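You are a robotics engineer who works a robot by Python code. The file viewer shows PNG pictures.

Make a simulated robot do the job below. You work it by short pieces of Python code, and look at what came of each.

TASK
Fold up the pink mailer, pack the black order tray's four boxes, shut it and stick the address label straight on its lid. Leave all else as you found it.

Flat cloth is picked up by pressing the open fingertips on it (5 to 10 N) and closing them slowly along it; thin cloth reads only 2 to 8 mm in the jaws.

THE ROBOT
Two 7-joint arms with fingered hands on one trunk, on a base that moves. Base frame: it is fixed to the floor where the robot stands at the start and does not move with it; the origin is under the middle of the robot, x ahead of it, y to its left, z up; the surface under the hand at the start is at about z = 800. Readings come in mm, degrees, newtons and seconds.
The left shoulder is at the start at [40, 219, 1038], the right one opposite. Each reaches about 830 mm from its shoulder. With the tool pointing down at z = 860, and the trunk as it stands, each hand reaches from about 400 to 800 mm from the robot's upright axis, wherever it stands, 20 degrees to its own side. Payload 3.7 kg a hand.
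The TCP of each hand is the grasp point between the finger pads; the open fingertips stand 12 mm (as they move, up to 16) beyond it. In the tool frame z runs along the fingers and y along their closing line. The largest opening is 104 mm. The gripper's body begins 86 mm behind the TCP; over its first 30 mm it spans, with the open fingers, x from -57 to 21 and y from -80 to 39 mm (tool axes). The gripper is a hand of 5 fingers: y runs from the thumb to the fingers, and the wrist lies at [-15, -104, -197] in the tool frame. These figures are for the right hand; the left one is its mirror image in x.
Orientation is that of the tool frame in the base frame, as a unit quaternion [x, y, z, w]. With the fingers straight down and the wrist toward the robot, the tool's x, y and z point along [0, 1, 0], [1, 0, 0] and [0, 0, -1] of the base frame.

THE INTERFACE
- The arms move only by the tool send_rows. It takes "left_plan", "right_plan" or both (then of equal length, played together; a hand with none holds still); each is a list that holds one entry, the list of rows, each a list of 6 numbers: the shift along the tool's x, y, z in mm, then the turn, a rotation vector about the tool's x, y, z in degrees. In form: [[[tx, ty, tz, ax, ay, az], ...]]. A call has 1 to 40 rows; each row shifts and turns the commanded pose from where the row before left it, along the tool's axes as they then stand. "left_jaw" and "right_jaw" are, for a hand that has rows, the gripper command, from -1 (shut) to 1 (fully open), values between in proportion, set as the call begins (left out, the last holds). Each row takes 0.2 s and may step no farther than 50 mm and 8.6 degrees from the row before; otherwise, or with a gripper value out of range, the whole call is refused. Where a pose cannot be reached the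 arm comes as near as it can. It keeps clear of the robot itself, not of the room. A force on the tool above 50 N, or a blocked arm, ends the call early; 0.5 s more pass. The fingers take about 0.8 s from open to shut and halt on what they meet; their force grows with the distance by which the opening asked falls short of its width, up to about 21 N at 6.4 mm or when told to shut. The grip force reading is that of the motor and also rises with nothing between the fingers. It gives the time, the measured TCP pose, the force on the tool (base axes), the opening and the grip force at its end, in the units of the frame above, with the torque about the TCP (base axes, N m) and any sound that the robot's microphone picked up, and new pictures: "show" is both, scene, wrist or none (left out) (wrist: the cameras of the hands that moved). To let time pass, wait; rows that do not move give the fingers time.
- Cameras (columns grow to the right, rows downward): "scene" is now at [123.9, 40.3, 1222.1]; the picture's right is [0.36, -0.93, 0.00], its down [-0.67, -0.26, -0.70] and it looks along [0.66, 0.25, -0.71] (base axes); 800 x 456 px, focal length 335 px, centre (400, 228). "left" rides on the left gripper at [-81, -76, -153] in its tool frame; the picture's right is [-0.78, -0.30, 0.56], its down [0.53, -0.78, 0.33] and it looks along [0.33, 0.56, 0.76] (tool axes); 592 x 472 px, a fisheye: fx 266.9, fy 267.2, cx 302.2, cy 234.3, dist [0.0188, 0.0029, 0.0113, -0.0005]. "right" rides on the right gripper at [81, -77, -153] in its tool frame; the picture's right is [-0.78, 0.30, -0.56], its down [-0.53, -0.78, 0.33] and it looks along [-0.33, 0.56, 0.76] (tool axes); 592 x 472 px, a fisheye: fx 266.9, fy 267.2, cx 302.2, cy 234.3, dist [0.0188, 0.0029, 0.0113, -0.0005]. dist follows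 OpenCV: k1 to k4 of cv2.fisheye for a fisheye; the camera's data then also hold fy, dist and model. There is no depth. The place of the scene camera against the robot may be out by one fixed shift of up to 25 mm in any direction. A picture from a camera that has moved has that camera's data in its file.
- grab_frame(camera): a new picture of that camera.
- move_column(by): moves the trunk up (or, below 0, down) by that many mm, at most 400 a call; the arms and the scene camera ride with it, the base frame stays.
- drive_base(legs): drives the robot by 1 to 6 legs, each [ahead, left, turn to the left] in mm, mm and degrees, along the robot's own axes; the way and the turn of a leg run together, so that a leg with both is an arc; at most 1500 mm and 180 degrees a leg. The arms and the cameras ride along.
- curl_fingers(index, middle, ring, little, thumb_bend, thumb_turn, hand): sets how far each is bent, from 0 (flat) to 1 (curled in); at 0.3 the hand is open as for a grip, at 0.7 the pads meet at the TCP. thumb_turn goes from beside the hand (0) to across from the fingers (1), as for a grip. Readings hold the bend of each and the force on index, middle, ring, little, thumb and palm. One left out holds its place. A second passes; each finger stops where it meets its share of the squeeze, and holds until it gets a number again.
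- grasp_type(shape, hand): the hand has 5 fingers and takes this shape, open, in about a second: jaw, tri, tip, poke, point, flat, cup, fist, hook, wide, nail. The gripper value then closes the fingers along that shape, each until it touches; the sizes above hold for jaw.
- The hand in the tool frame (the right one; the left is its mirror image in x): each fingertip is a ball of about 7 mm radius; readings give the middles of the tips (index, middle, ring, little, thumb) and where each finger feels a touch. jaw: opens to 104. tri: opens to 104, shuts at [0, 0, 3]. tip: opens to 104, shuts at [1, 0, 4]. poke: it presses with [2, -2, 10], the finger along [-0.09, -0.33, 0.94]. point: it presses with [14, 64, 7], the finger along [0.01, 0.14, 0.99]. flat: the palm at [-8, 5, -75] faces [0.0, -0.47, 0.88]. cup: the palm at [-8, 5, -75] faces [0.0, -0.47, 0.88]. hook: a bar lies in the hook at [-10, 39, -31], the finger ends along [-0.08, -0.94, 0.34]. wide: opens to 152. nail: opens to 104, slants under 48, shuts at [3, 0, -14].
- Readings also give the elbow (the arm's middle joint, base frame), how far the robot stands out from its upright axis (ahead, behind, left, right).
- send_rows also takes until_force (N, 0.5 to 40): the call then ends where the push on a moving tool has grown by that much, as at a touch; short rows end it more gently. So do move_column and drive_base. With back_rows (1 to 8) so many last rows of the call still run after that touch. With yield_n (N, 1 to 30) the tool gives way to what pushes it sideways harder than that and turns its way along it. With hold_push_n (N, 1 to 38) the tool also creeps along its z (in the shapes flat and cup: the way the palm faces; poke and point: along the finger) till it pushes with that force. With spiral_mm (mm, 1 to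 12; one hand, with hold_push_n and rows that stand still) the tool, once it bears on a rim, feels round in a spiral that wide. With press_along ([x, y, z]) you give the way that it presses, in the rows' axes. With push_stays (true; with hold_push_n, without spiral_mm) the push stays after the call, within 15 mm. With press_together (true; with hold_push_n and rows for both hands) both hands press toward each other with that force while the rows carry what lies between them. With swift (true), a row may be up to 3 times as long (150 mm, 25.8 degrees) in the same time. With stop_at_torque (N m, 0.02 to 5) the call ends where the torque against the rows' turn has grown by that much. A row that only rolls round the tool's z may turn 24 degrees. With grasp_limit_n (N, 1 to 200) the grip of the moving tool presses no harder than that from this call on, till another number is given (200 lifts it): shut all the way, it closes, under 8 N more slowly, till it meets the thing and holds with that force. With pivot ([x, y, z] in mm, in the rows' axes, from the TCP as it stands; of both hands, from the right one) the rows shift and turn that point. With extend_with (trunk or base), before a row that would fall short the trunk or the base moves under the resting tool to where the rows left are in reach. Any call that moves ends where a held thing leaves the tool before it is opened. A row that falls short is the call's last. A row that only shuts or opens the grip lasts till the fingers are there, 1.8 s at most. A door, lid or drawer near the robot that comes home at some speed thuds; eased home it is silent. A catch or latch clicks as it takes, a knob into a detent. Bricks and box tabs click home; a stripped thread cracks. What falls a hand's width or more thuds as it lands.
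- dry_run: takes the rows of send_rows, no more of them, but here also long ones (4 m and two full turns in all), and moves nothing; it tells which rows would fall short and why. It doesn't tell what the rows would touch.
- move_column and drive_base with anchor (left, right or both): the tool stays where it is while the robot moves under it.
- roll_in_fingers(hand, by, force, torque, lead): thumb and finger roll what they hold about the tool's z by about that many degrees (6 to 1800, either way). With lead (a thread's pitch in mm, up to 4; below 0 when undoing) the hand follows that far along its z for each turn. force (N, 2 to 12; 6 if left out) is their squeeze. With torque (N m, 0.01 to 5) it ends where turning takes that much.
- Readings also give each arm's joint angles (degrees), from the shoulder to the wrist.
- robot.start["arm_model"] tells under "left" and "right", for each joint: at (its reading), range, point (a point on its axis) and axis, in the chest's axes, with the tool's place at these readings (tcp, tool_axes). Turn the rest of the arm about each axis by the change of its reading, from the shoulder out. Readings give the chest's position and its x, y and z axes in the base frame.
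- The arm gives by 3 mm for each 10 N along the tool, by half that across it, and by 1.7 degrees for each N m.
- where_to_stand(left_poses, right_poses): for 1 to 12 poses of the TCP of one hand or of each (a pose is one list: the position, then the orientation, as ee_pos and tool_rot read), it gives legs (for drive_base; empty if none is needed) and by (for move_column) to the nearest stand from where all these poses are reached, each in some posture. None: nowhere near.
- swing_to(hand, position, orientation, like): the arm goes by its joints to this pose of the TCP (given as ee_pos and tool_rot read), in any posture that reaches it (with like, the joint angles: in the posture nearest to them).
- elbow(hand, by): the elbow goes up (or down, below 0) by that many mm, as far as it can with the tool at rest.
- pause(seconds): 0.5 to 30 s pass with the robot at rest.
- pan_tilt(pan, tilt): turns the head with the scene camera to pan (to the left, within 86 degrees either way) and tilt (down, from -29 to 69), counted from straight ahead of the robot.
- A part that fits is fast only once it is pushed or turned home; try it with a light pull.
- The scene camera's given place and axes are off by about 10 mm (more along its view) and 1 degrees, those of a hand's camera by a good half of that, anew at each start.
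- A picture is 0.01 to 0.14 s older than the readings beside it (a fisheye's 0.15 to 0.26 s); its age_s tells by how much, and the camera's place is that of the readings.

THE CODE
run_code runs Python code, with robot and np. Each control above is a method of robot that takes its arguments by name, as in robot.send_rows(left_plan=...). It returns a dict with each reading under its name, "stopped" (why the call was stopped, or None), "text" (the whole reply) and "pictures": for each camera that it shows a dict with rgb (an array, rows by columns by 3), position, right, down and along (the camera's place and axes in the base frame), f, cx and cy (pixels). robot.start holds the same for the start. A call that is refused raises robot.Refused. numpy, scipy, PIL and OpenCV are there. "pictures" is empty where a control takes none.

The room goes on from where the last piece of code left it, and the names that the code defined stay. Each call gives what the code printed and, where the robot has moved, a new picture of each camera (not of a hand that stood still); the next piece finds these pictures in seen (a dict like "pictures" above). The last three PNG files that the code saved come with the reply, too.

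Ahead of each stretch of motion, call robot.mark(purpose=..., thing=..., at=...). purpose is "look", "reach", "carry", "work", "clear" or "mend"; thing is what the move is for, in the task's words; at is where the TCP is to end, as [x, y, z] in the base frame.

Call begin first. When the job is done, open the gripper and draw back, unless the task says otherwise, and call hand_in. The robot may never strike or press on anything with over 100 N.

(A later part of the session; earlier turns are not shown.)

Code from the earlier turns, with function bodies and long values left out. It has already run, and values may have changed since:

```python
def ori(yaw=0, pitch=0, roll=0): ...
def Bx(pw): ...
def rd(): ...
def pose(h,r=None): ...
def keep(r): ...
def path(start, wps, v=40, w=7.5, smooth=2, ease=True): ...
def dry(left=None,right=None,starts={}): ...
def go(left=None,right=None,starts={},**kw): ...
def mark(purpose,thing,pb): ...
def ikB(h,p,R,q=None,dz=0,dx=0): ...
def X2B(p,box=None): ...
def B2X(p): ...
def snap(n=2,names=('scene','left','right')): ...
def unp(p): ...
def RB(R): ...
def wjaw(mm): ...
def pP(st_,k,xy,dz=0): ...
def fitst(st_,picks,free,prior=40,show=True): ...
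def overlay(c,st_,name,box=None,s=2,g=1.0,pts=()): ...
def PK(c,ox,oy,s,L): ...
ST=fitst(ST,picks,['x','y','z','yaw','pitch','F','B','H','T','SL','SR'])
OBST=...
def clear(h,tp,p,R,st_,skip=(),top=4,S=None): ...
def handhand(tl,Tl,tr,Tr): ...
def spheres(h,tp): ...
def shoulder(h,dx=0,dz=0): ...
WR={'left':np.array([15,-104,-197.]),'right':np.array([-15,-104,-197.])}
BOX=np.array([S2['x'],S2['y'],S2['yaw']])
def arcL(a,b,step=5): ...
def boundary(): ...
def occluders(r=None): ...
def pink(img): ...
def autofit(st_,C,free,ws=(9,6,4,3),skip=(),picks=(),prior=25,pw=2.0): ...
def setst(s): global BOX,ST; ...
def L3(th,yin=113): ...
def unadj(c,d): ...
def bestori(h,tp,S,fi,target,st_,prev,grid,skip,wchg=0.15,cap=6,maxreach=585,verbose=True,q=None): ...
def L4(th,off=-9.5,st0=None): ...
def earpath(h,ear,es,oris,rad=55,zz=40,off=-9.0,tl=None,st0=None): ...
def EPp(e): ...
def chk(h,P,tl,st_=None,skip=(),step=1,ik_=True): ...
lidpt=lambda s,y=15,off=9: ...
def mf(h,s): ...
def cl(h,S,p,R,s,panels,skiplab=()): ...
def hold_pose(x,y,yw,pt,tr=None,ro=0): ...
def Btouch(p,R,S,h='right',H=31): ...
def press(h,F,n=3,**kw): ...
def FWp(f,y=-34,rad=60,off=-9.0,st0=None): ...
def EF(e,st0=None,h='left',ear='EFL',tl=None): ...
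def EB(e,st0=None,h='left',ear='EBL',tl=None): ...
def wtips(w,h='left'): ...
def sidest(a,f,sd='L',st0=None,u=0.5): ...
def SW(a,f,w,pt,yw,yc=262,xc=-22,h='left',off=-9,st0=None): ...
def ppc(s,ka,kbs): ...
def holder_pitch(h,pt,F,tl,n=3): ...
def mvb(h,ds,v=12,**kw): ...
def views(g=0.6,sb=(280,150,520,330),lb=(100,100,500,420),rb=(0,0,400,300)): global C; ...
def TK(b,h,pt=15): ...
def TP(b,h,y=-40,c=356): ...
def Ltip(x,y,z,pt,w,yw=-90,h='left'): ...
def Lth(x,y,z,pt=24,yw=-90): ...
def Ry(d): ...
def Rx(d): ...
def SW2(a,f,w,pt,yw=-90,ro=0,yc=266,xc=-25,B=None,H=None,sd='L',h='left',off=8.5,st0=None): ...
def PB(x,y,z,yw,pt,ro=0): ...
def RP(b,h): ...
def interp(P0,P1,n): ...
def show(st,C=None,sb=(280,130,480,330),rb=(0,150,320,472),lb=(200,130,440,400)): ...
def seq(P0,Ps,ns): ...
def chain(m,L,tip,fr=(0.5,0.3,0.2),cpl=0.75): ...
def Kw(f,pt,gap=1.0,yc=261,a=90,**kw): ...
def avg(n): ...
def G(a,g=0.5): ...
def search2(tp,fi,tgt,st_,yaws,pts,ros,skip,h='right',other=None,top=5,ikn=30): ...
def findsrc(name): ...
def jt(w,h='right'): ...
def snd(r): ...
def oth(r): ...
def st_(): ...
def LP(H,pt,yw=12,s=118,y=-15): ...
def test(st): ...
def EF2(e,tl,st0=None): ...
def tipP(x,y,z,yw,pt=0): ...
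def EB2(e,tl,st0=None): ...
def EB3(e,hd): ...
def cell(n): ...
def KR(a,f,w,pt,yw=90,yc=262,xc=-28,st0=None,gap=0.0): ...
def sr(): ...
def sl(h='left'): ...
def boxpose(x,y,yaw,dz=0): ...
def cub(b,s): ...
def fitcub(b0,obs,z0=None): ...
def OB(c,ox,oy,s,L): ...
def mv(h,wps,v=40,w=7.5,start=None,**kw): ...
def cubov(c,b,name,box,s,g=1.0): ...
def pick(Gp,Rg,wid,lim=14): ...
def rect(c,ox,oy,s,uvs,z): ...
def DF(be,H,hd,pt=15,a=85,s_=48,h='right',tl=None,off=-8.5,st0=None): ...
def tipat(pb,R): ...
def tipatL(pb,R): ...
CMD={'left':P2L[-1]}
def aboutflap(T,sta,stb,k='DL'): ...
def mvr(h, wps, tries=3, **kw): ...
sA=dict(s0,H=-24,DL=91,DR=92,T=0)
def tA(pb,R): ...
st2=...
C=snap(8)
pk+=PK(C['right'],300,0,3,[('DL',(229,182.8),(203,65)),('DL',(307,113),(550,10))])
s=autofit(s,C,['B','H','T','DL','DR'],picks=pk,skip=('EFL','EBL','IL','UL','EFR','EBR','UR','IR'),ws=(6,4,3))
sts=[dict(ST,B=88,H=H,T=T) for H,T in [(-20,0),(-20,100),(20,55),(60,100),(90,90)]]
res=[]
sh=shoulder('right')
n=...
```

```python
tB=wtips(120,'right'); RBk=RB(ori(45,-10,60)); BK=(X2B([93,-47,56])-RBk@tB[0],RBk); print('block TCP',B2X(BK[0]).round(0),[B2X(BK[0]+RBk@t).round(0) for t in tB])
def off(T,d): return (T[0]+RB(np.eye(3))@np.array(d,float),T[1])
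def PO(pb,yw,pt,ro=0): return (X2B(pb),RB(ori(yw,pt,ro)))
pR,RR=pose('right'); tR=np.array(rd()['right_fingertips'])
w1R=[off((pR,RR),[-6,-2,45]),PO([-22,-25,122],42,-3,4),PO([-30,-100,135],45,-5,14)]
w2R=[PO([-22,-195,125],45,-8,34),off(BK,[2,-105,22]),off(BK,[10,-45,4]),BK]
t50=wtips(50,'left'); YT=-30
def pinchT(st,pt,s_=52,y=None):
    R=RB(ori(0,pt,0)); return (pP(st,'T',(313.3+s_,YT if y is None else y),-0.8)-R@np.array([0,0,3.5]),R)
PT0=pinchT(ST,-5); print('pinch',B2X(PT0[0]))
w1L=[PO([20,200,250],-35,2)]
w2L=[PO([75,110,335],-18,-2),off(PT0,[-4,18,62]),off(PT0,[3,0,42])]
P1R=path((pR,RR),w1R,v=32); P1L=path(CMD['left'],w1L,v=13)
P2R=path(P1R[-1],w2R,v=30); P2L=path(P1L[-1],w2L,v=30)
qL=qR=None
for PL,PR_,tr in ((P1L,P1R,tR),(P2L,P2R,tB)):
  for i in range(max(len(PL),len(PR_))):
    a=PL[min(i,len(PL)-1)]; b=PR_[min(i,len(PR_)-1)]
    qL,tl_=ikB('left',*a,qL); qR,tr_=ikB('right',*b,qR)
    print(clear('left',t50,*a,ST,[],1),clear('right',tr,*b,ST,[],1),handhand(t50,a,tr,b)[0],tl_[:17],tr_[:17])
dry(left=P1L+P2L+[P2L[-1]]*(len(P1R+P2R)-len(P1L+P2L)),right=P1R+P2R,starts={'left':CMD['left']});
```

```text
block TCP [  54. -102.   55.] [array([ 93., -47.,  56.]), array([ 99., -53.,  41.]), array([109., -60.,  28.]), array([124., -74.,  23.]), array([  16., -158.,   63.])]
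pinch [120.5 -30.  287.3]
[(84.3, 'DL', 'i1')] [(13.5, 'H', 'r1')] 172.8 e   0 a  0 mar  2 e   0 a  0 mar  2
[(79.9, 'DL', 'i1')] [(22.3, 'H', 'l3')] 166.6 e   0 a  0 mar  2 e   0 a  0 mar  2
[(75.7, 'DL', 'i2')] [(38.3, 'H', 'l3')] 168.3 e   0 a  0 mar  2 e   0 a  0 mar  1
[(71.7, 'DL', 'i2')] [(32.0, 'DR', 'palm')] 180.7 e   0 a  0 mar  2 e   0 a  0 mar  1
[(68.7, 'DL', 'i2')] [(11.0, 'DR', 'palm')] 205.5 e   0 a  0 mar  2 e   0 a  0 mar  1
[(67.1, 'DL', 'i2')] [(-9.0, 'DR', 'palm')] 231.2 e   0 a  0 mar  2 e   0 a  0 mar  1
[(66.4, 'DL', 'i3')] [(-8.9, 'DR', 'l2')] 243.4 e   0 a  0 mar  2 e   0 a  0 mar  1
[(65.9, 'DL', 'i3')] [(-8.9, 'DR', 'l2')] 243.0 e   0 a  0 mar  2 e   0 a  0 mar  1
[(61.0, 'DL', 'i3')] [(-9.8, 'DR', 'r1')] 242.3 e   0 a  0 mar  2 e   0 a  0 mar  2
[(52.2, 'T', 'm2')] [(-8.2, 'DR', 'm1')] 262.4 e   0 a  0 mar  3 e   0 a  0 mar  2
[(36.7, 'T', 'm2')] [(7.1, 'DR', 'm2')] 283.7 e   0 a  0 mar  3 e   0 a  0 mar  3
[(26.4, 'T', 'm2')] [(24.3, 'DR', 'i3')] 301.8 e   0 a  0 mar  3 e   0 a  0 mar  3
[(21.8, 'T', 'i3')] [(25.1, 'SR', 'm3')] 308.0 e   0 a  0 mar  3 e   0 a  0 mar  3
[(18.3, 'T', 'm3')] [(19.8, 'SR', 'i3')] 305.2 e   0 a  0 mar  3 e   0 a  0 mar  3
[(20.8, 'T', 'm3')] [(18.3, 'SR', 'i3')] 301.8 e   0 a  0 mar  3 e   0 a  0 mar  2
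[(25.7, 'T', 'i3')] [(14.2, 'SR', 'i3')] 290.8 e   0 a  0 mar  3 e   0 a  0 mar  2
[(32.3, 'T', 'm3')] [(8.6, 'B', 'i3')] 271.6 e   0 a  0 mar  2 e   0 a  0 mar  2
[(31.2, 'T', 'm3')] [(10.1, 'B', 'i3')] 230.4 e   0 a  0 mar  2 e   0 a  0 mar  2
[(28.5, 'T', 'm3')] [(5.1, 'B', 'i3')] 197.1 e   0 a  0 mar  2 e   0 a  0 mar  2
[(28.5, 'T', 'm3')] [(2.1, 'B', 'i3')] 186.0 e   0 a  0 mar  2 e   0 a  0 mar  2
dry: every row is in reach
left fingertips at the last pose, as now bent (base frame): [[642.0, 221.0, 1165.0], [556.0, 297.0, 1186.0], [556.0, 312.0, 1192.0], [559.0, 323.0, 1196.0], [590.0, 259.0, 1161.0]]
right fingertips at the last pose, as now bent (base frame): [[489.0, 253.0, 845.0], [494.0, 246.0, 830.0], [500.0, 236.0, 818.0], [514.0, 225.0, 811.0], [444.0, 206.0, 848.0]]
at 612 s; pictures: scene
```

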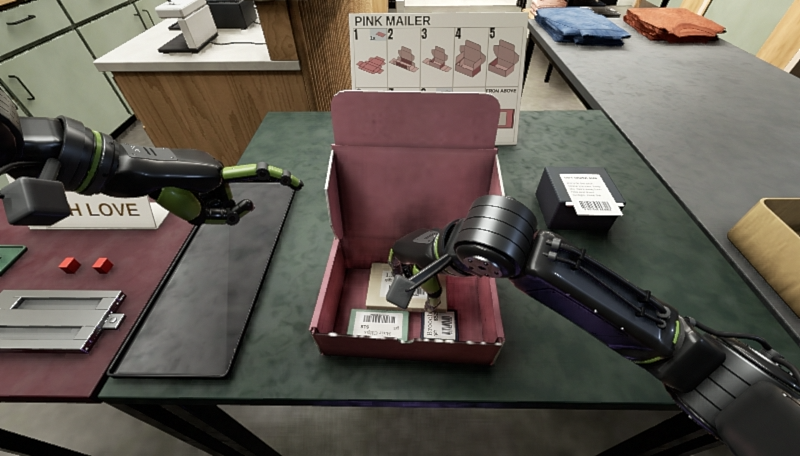

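```python
w1R=[off((pR,RR),[-8,-2,42]),PO([-46,-22,118],42,-3,3),PO([-66,-105,130],45,-5,12)]
w2R=[PO([-58,-195,122],45,-8,32),off(BK,[-8,-112,24]),off(BK,[12,-45,4]),BK]
w2L=[PO([70,115,340],-18,-2),off(PT0,[-4,18,62]),off(PT0,[3,0,44])]
P1R=path((pR,RR),w1R,v=32); P1L=path(CMD['left'],w1L,v=13)
P2R=path(P1R[-1],w2R,v=32); P2L=path(P1L[-1],w2L,v=24)
for PL,PR_,tr in ((P1L,P1R,tR),(P2L,P2R,tB)):
  print('--')
  for i in range(max(len(PL),len(PR_))):
    a=PL[min(i,len(PL)-1)]; b=PR_[min(i,len(PR_)-1)]
    print(clear('left',t50,*a,ST,[],1),clear('right',tr,*b,ST,[],2),handhand(t50,a,tr,b)[0])
```

```text
--
[(84.3, 'DL', 'i1')] [(14.9, 'H', 'r1'), (15.3, 'B', 'r2')] 172.5
[(79.9, 'DL', 'i1')] [(28.9, 'H', 'l3'), (29.5, 'B', 'l3')] 166.7
[(75.7, 'DL', 'i2')] [(32.2, 'F', 't3'), (51.0, 'DR', 'palm')] 169.5
[(71.7, 'DL', 'i2')] [(31.3, 'F', 't3'), (51.5, 'DR', 'palm')] 183.5
[(68.7, 'DL', 'i2')] [(31.7, 'DR', 'palm'), (34.5, 'F', 't3')] 212.1
[(67.1, 'DL', 'i2')] [(19.2, 'DR', 'palm'), (37.2, 'UR', 't3')] 241.9
[(66.4, 'DL', 'i3')] [(22.6, 'DR', 'palm'), (34.5, 'UR', 'r3')] 256.2
[(65.9, 'DL', 'i3')] [(22.6, 'DR', 'palm'), (34.5, 'UR', 'r3')] 255.7
--
[(62.5, 'DL', 'i3')] [(11.3, 'DR', 'l2'), (39.3, 'UR', 'r3')] 256.9
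[(59.5, 'T', 'm2')] [(13.1, 'DR', 'm1'), (23.5, 'UR', 'r3')] 281.5
[(47.6, 'T', 'm2')] [(24.4, 'UR', 'm3'), (24.8, 'SR', 'm3')] 306.5
[(38.4, 'T', 'm2')] [(28.4, 'SR', 'm3'), (28.5, 'UR', 'm3')] 320.5
[(32.7, 'T', 'm2')] [(24.9, 'SR', 'i3'), (24.9, 'UR', 'i3')] 325.5
[(30.6, 'T', 'i3')] [(22.9, 'SR', 'i3'), (23.3, 'UR', 'i3')] 332.8
[(26.9, 'T', 'i3')] [(24.6, 'SR', 'i3'), (25.3, 'UR', 'i3')] 334.5
[(22.9, 'T', 'm3')] [(14.5, 'SR', 'i3'), (16.9, 'EBR', 'i3')] 320.8
[(23.6, 'T', 'm3')] [(5.9, 'B', 'i3'), (7.1, 'EBR', 'i3')] 298.5
[(26.0, 'T', 'm3')] [(11.3, 'B', 'i3'), (19.6, 'H', 'i3')] 278.8
[(29.8, 'T', 'i3')] [(5.9, 'B', 'i3'), (16.6, 'table', 'l3')] 240.7
[(33.9, 'T', 'm3')] [(2.1, 'B', 'i3'), (15.3, 'table', 'l3')] 214.5
[(31.4, 'T', 'm3')] [(2.1, 'B', 'i3'), (15.3, 'table', 'l3')] 197.2
[(29.5, 'T', 'm3')] [(2.1, 'B', 'i3'), (15.3, 'table', 'l3')] 187.1
at 612 s; pictures: none, as the robot has not moved
```

```python
w2R=[PO([-58,-195,122],45,-8,32),off(BK,[-4,-116,24]),off(BK,[22,-50,4]),BK]
mark('reach','tuck flap of the lid',PT0[0])
r=go(left=P1L,right=P1R,starts={'left':CMD['left']},left_jaw=wjaw(50)); print(r['stopped'],oth(r))
CMD={'left':P1L[-1],'right':P1R[-1]} if r['stopped'] is None else {}
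print(B2X(pose('left')[0]).round(0),B2X(pose('right')[0]).round(0),r['left_shape'],r['left_grip_width'],r['left_bend'])
```

```text
None []
[ 21. 201. 252.] [ -64. -104.  123.] wide 49.5 [0.5, 0.51, 0.51, 0.51, 0.51, 1.0]
at 615 s; pictures: scene, right, left
```

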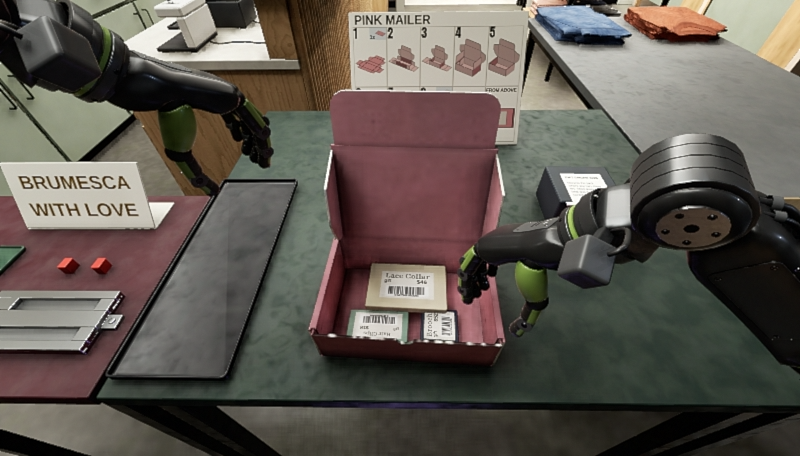

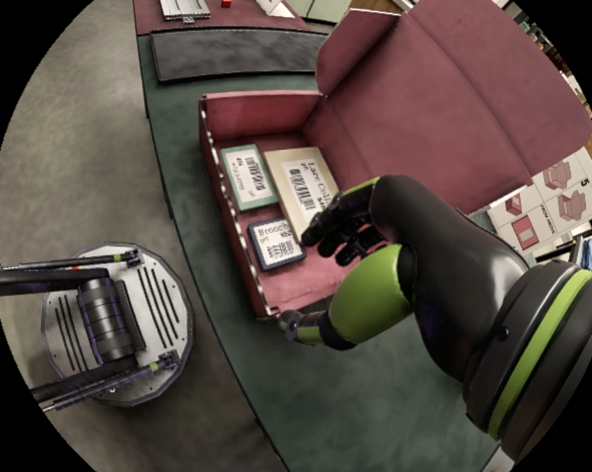

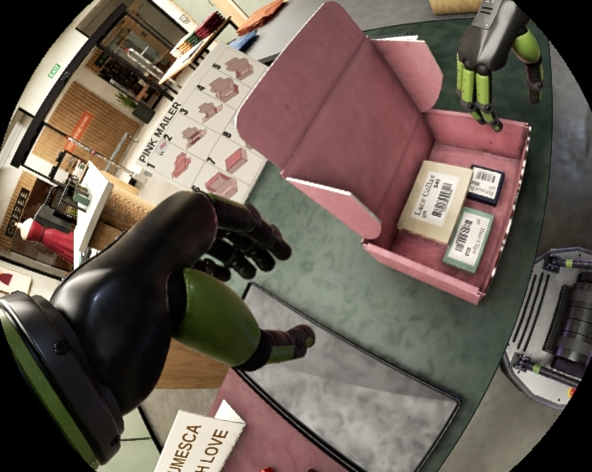

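```python
CMD['right']=None
C=snap(4)
s=autofit(ST,C,['x','y','yaw','B','H','T','DL','DR','F'],skip=('EFL','EBL','IL','UL','EFR','EBR','UR','IR'),ws=(8,5,3))
overlay(C['scene'],s,'a.png',box=(290,70,530,380),s=3)
overlay(C['left'],s,'b.png',box=(220,0,560,320),s=3)
overlay(C['right'],s,'c.png',box=(180,0,592,340),s=2.6)
```

```text
{'x': (-72.5, 1.0), 'y': (57.4, 0.7), 'yaw': (-3.7, 0.3), 'B': (78.7, 1.1), 'H': (1.4, 1.7), 'T': (3.2, 1.4), 'DL': (95.8, 0.6), 'DR': (90.7, 0.6), 'F': (86.1, 25.0)} [52, 55, 36] med 0.44
at 615 s; pictures: a.png, b.png, c.png
```

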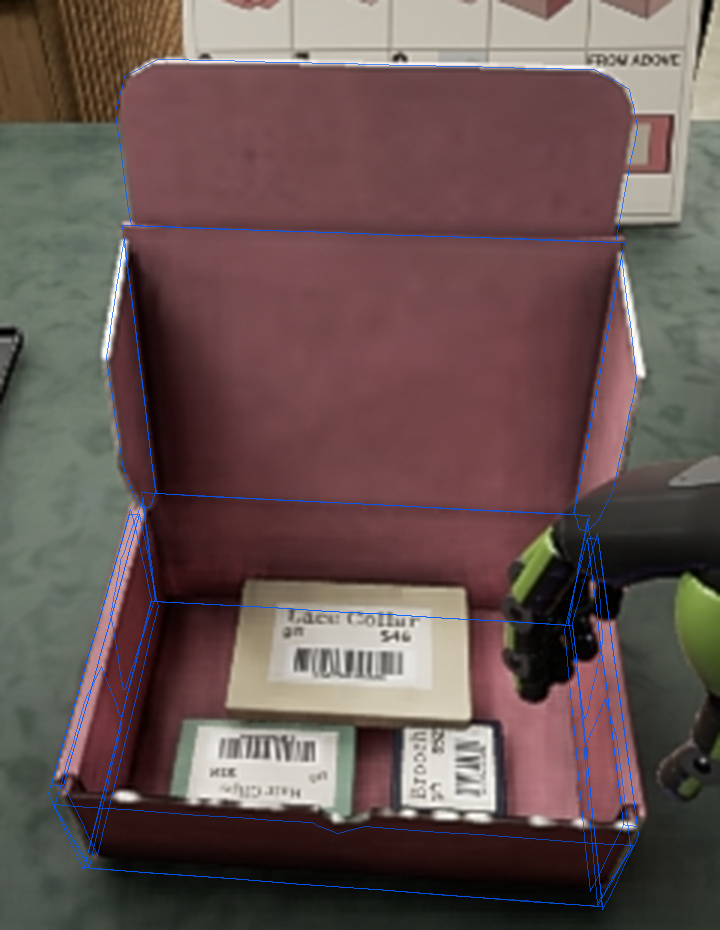

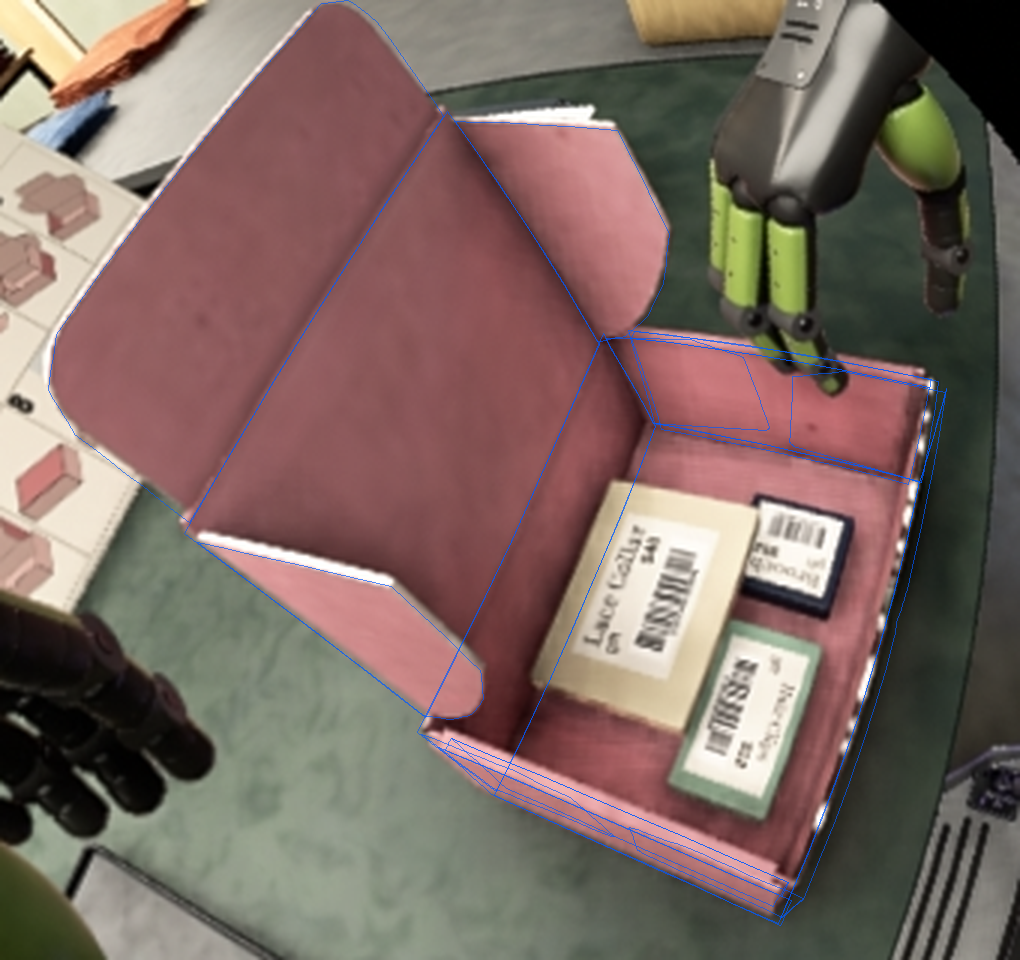

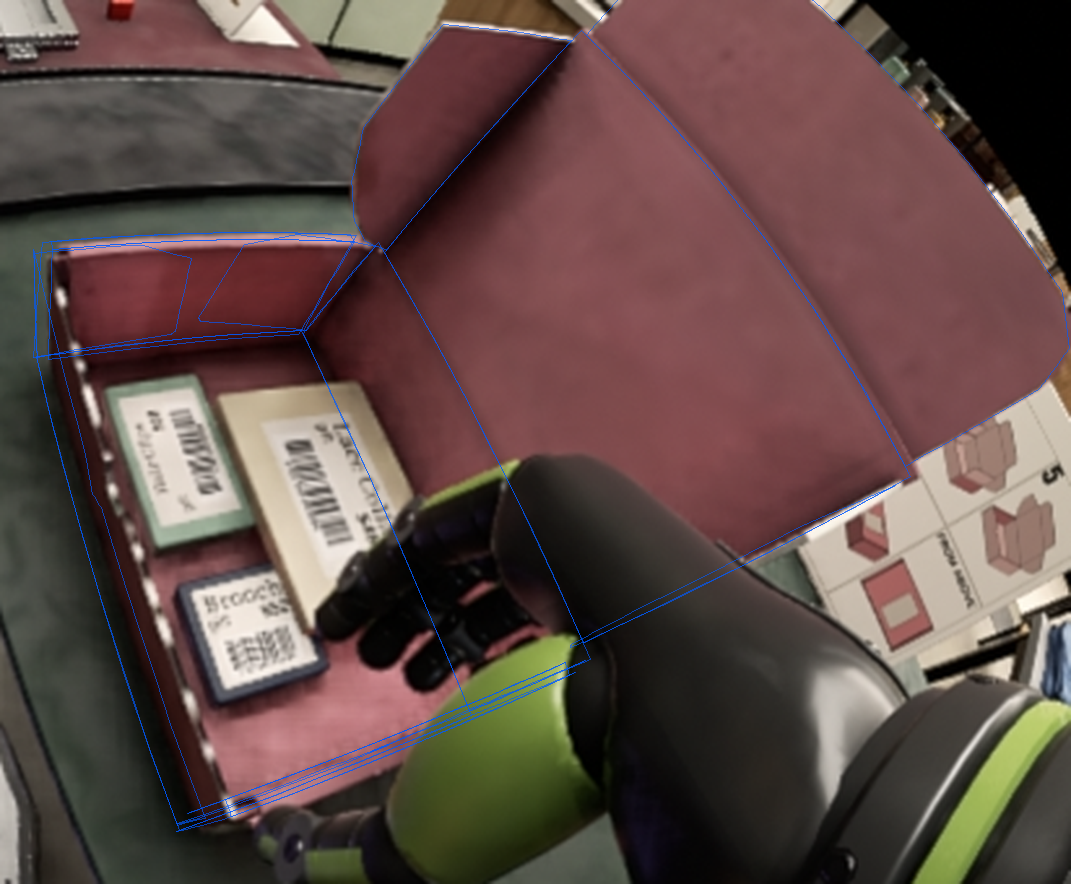

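```python
pk=PK(C['scene'],290,70,3,[('F',(-158.8,121),(61,795)),('F',(-158.8,-121),(640,825)),('base',(-80,123.5),(97,855)),('base',(-80,-123.5),(606,886)),('F',(-148.5,0),(343,823))])
pk+=PK(C['left'],220,0,3,[('F',(-158.8,-121),(935,383)),('F',(-158.8,121),(795,890)),('B',(159.3,121),(425,728)),('UR',(-77.5,-209),(922,375))])
pk+=PK(C['right'],180,0,2.6,[('F',(-158.8,121),(53,255)),('B',(159.3,121),(380,243)),('F',(-148.5,0),(122,500))])
s=fitst(ST,pk,['x','y','yaw','F','B'])
s=autofit(s,C,['x','y','yaw','B','H','T','DL','DR','F'],picks=pk,skip=('EFL','EBL','IL','UL','EFR','EBR','UR','IR'),ws=(8,5,3))
overlay(C['scene'],s,'a.png',box=(290,70,530,380),s=3)
overlay(C['left'],s,'b.png',box=(220,0,560,320),s=3)
overlay(C['right'],s,'c.png',box=(180,0,592,340),s=2.6)
print(B2X(pP(s,'H',(159.3,0))),B2X(pP(s,'H',(313.3,0))),B2X(pP(s,'T',(387.3,0))),B2X(pP(s,'F',(-158.8,50))))
```

```text
{'x': -64.9, 'y': 53.9, 'yaw': -3.3, 'F': 84.9, 'B': 85.4} res [1.2 1.7 0.7 1.2 1.7 1.1 1.8 0.9 3.2 2.2 0.8 3.8]
{'x': (-65.2, 0.7), 'y': (55.4, 0.3), 'yaw': (-3.3, 0.1), 'B': (86.3, 1.1), 'H': (-7.9, 1.6), 'T': (7.7, 1.1), 'DL': (95.7, 0.6), 'DR': (91.8, 0.5), 'F': (84.4, 0.6)} [55, 59, 34] med 0.65
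[83.   0.2 81.1] [114.1   0.2 231.9] [119.2   0.2 305.8] [-89.9  50.3  80.4]
at 615 s; pictures: a.png, b.png, c.png
```

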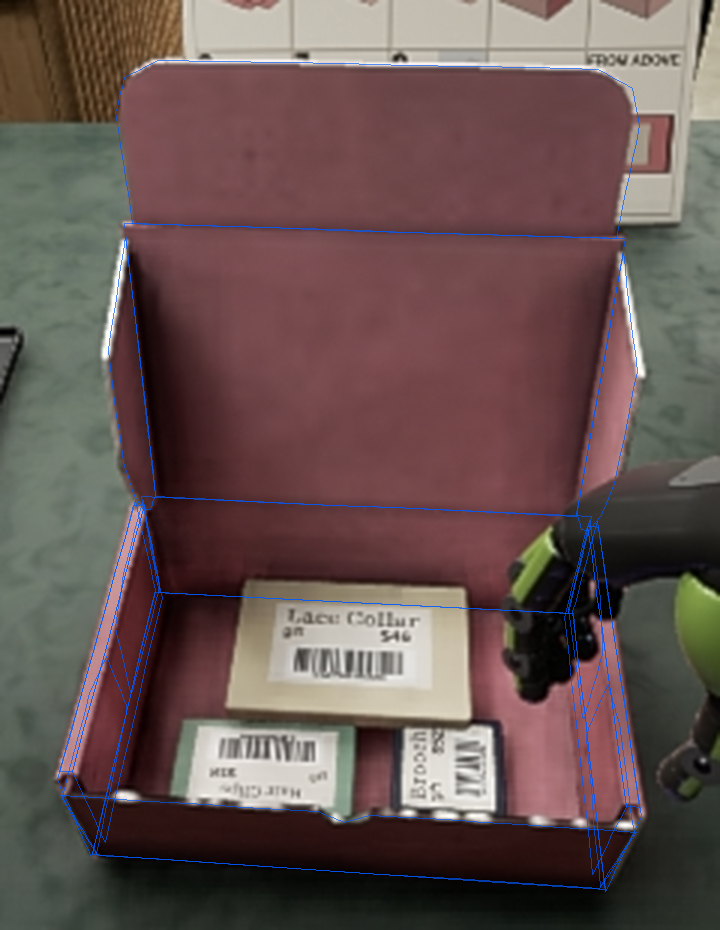

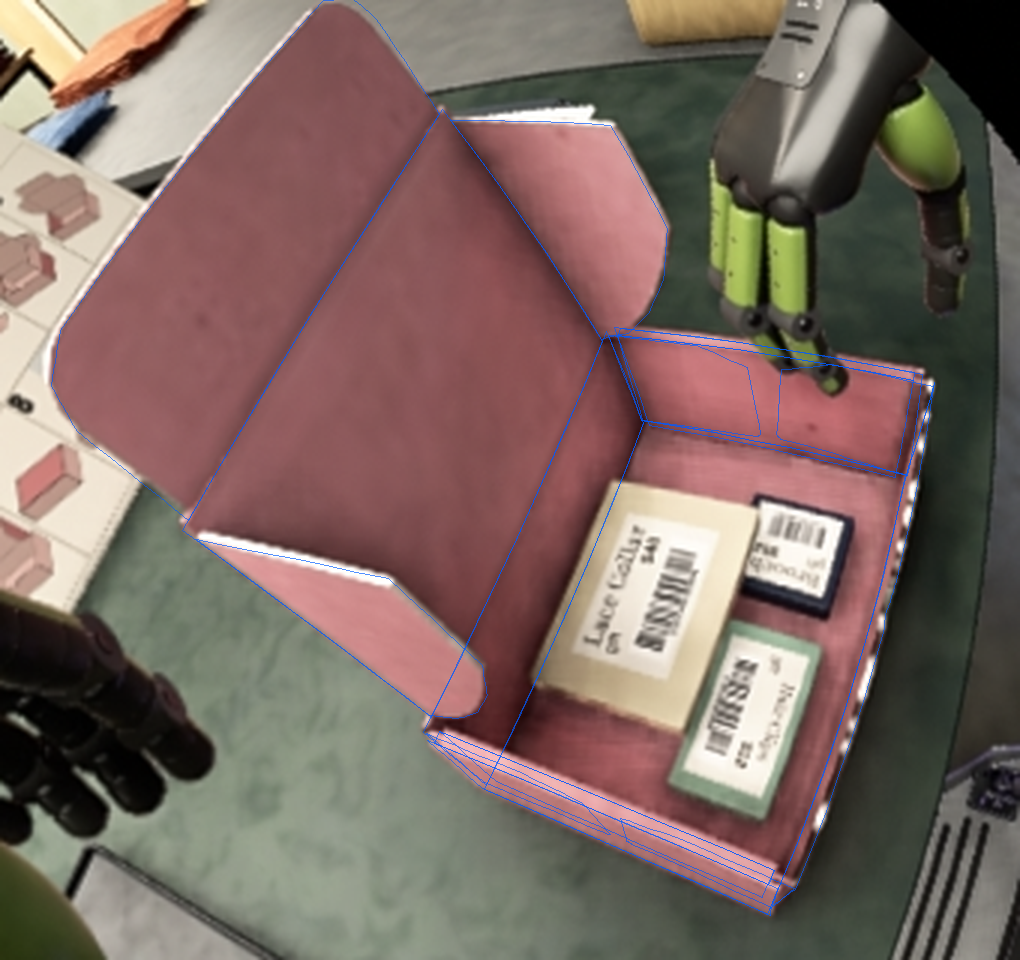

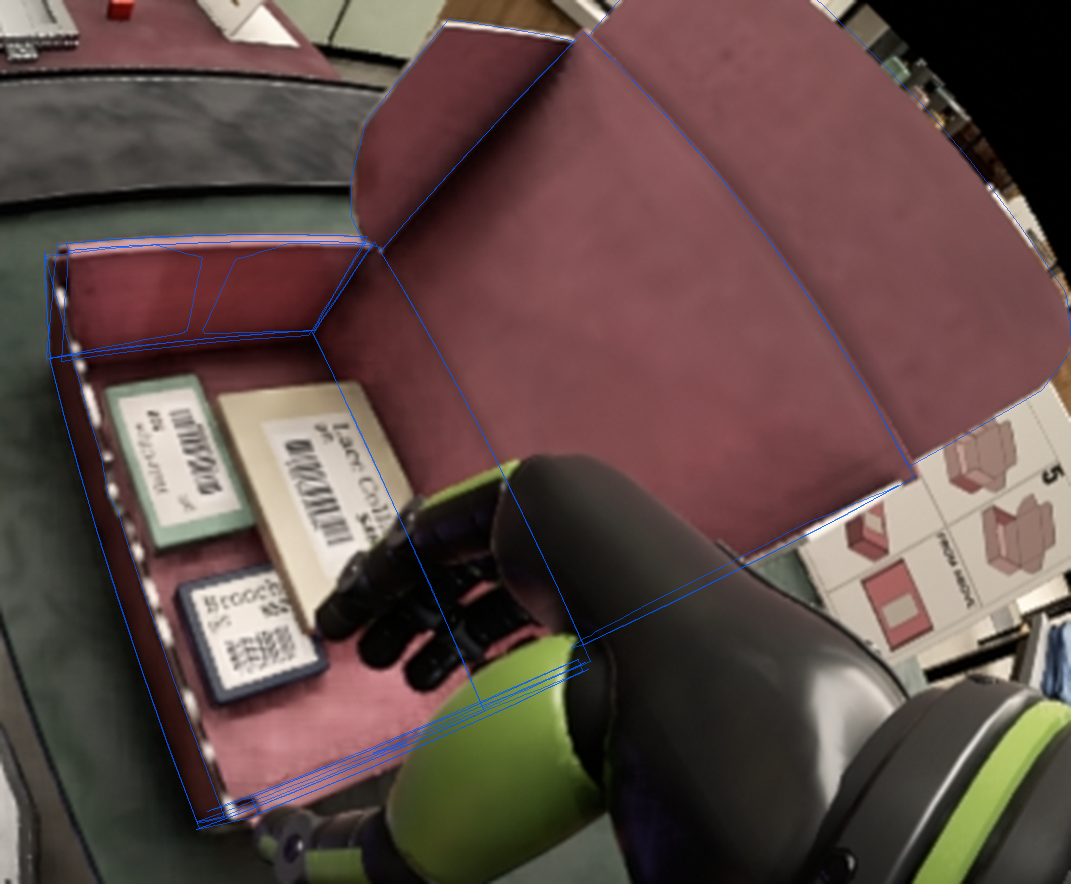

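```python
setst(dict(s,T=6.5))
RBk=RB(ori(45,-10,60)); BK=(X2B([95,-47,57])-RBk@tB[0],RBk)
PT0=pinchT(ST,-3); print(B2X(PT0[0]))
w2R=[PO([-58,-195,122],45,-8,32),off(BK,[-4,-116,24]),off(BK,[20,-50,4]),BK]
w2L=[PO([70,115,340],-18,-2),off(PT0,[-2,14,60]),off(PT0,[2,0,26]),PT0]
P2R=path(pose('right'),w2R,v=32); P2L=path(CMD['left'],w2L,v=25)
print(min(clear('right',tB,*b,ST,[],1)[0] for b in P2R[:-3]),clear('right',tB,*BK,ST,[],2),min(clear('left',t50,*a,ST,[],1)[0] for a in P2L))
mark('reach','tuck flap of the lid',PT0[0])
r=go(left=P2L,right=P2R,starts={'left':CMD['left']},right_jaw=wjaw(120)); print(r['stopped'],oth(r))
CMD={'left':P2L[-1],'right':P2R[-1]} if r['stopped'] is None else {}
sr(); sl()
C=snap(2)
overlay(C['scene'],ST,'a.png',box=(290,20,620,380),s=2.6)
overlay(C['left'],ST,'b.png',s=1.7)
overlay(C['right'],ST,'c.png',s=1.7)
```

```text
[122.  -30.  287.2]
(11.6, 'DR', 'l2') [(2.8, 'B', 'i3'), (15.8, 'H', 'i3')] (22.7, 'T', 'm3')
None []
None [] w 120.5 FR [-0.1 -0.1 -0.3] [0.1, 0.0, 0.0, 0.0, 0.0, 0.0] [[93.4, -48.8, 55.1], [99.8, -53.6, 40.8], [16.9, -159.2, 63.6]] [0.27, 0.26, 0.25, 0.22, 0.04, 0.98] FL [ 0.  -0.1 -0.2] [0.1, 0.0, 0.0, 0.0, 0.0, 0.0]
L [125.2 -27.  287.9] w 49.5 [[156.3, -32.9, 282.0], [157.0, -16.1, 281.8], [156.9, -0.1, 285.6], [92.1, -27.0, 286.2]] []
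at 619 s; pictures: scene, right, left, a.png, b.png, c.png
```

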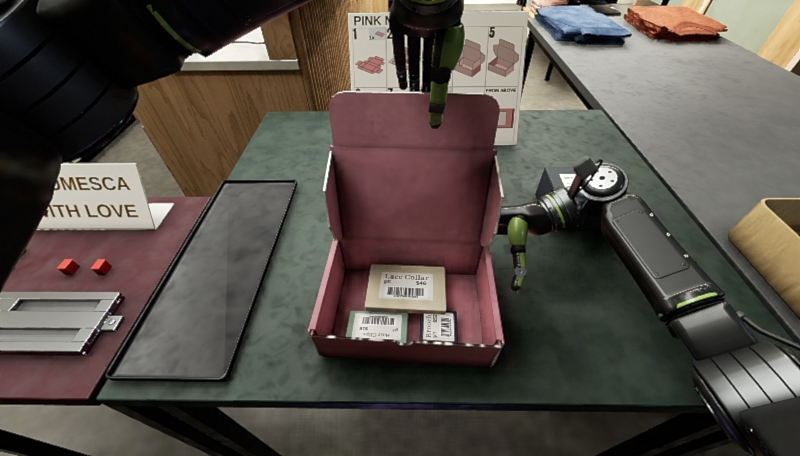

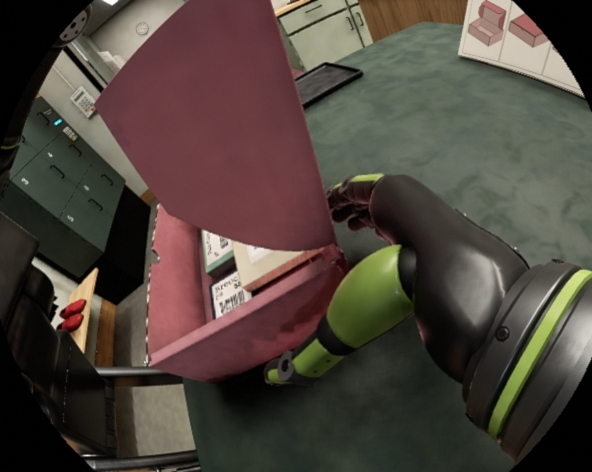

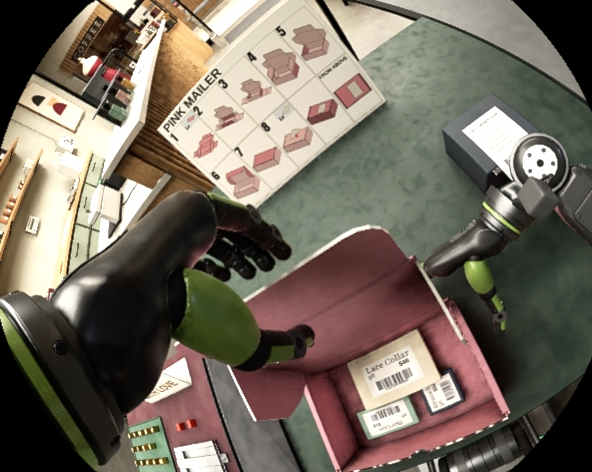

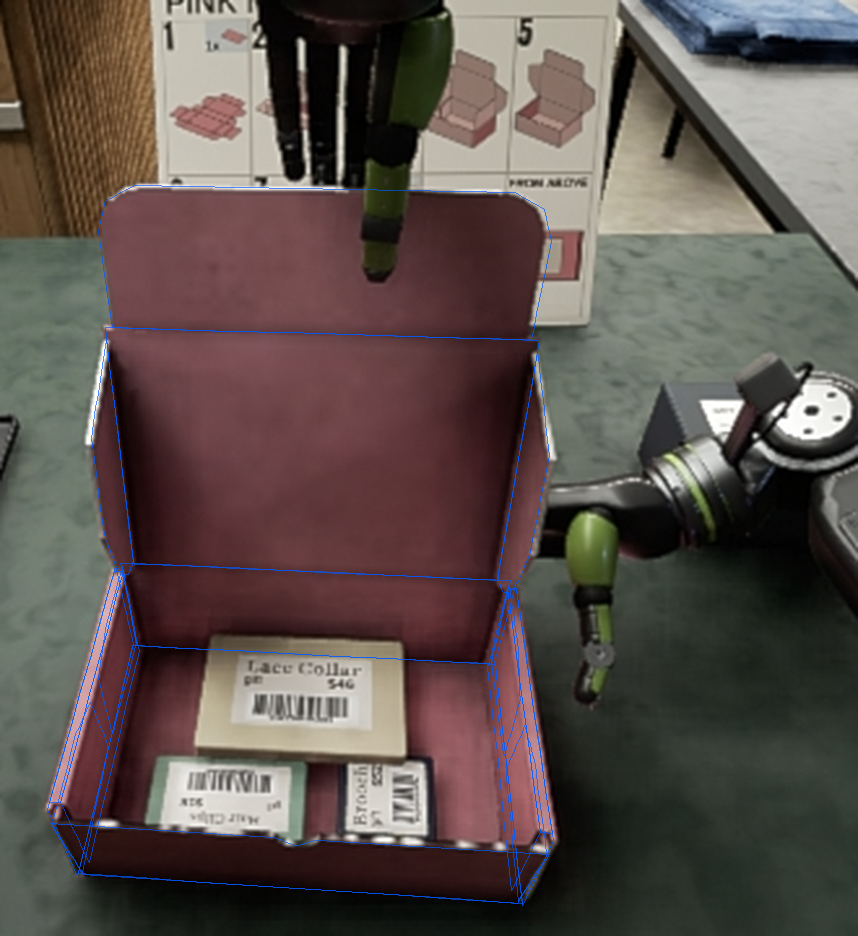

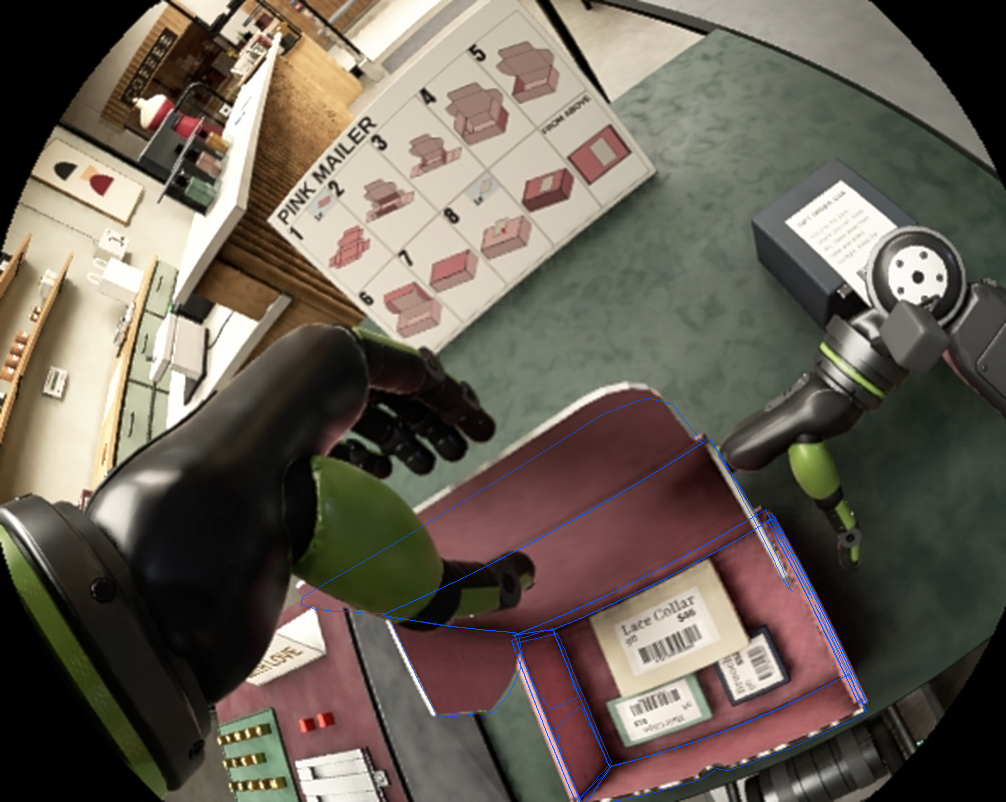

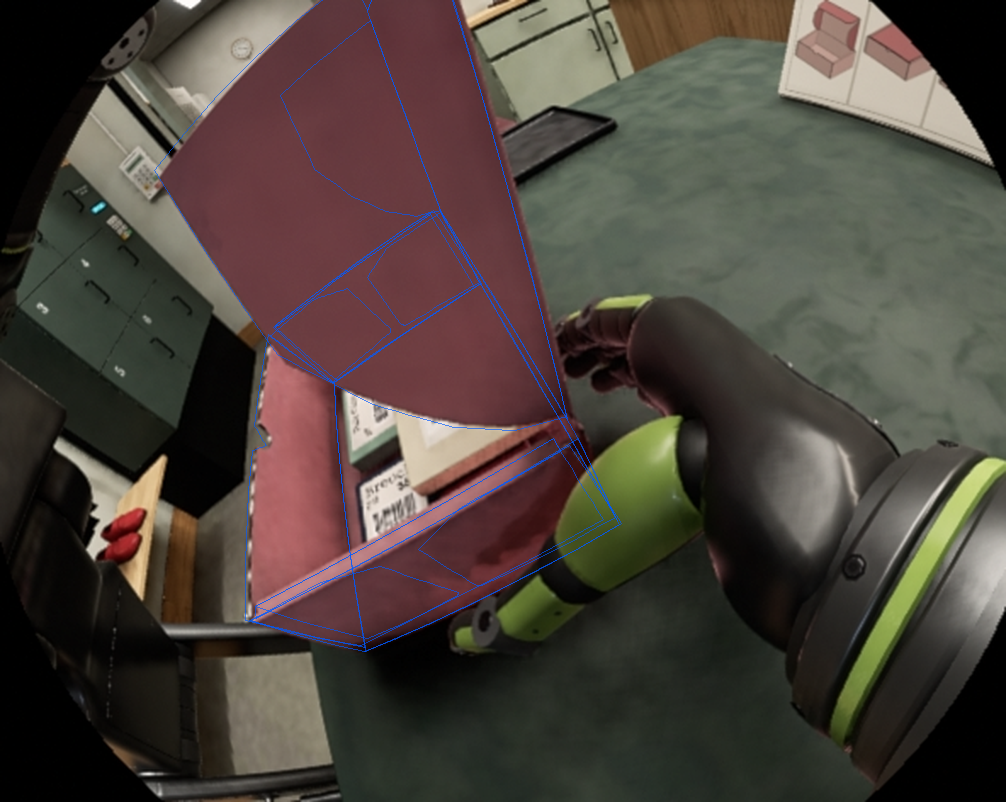

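```python
CBOARD=snap(8,names=('left',))
mark('work','fold the tuck flap of the lid',pinchT(dict(ST,H=-18,T=96),68)[0])
r=keep(robot.send_rows(left_plan=[[[0.]*6]*3],left_jaw=-1)); print(r['stopped'],r['left_grip_width'],r['left_finger forces']); sl()
kT=[(-9,14,2),(-11,28,12),(-13,42,24),(-15,56,36)]
KT=[pinchT(dict(ST,H=H,T=T),pt) for H,T,pt in kT]
if r['stopped'] is None and r['left_finger forces'][4]>3:
    r=mv('left',KT,v=12,w=5.5)
sr(); sl(); print(Bx(r['left_elbow']).round(0),r['left_joint angles'])
C=snap(2); sx=dict(ST,H=-15,T=56)
overlay(C['scene'],sx,'a.png',box=(250,20,620,380),s=2.6)
overlay(C['left'],sx,'b.png',s=1.7)
overlay(C['right'],sx,'c.png',s=1.7)
```

```text
None 0.2 [12.8, 2.1, 3.5, 1.8, 20.3, 0.0]
L [125.1 -27.2 287.9] w 0.2 [[127.8, -32.9, 282.9], [127.6, -15.5, 285.7], [126.7, 0.2, 287.6], [115.4, -27.3, 286.0]] [[122.5, -33.9, 284.5], [123.1, -16.2, 287.4], [122.5, 1.4, 288.4], [123.7, 16.7, 301.1], [120.0, -26.6, 285.6]]
None [] w 120.5 FR [-0.2  0.4  0.7] [0.1, 0.0, 0.1, 0.0, 0.0, 0.1] [[95.1, -48.8, 56.0], [101.5, -53.6, 41.8], [18.4, -159.2, 64.1]] [0.27, 0.26, 0.25, 0.22, 0.04, 0.98] FL [-0.6  0.2  7.2] [13.9, 2.7, 4.9, 2.2, 19.8, 0.0]
L [104.3 -27.5 276.9] w 0.2 [[109.6, -33.3, 274.7], [107.8, -15.8, 276.8], [105.5, -1.0, 277.0], [98.1, -27.5, 269.3]] [[105.2, -32.7, 272.2], [103.4, -16.2, 275.4], [103.6, -0.3, 275.9], [95.2, 15.8, 286.2], [102.1, -27.9, 270.8]]
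[-125.  341.  387.] [101.5, 13.4, -90.3, 115.7, 28.5, -97.2, 94.8]
at 624 s; pictures: scene, left, a.png, b.png, c.png
```

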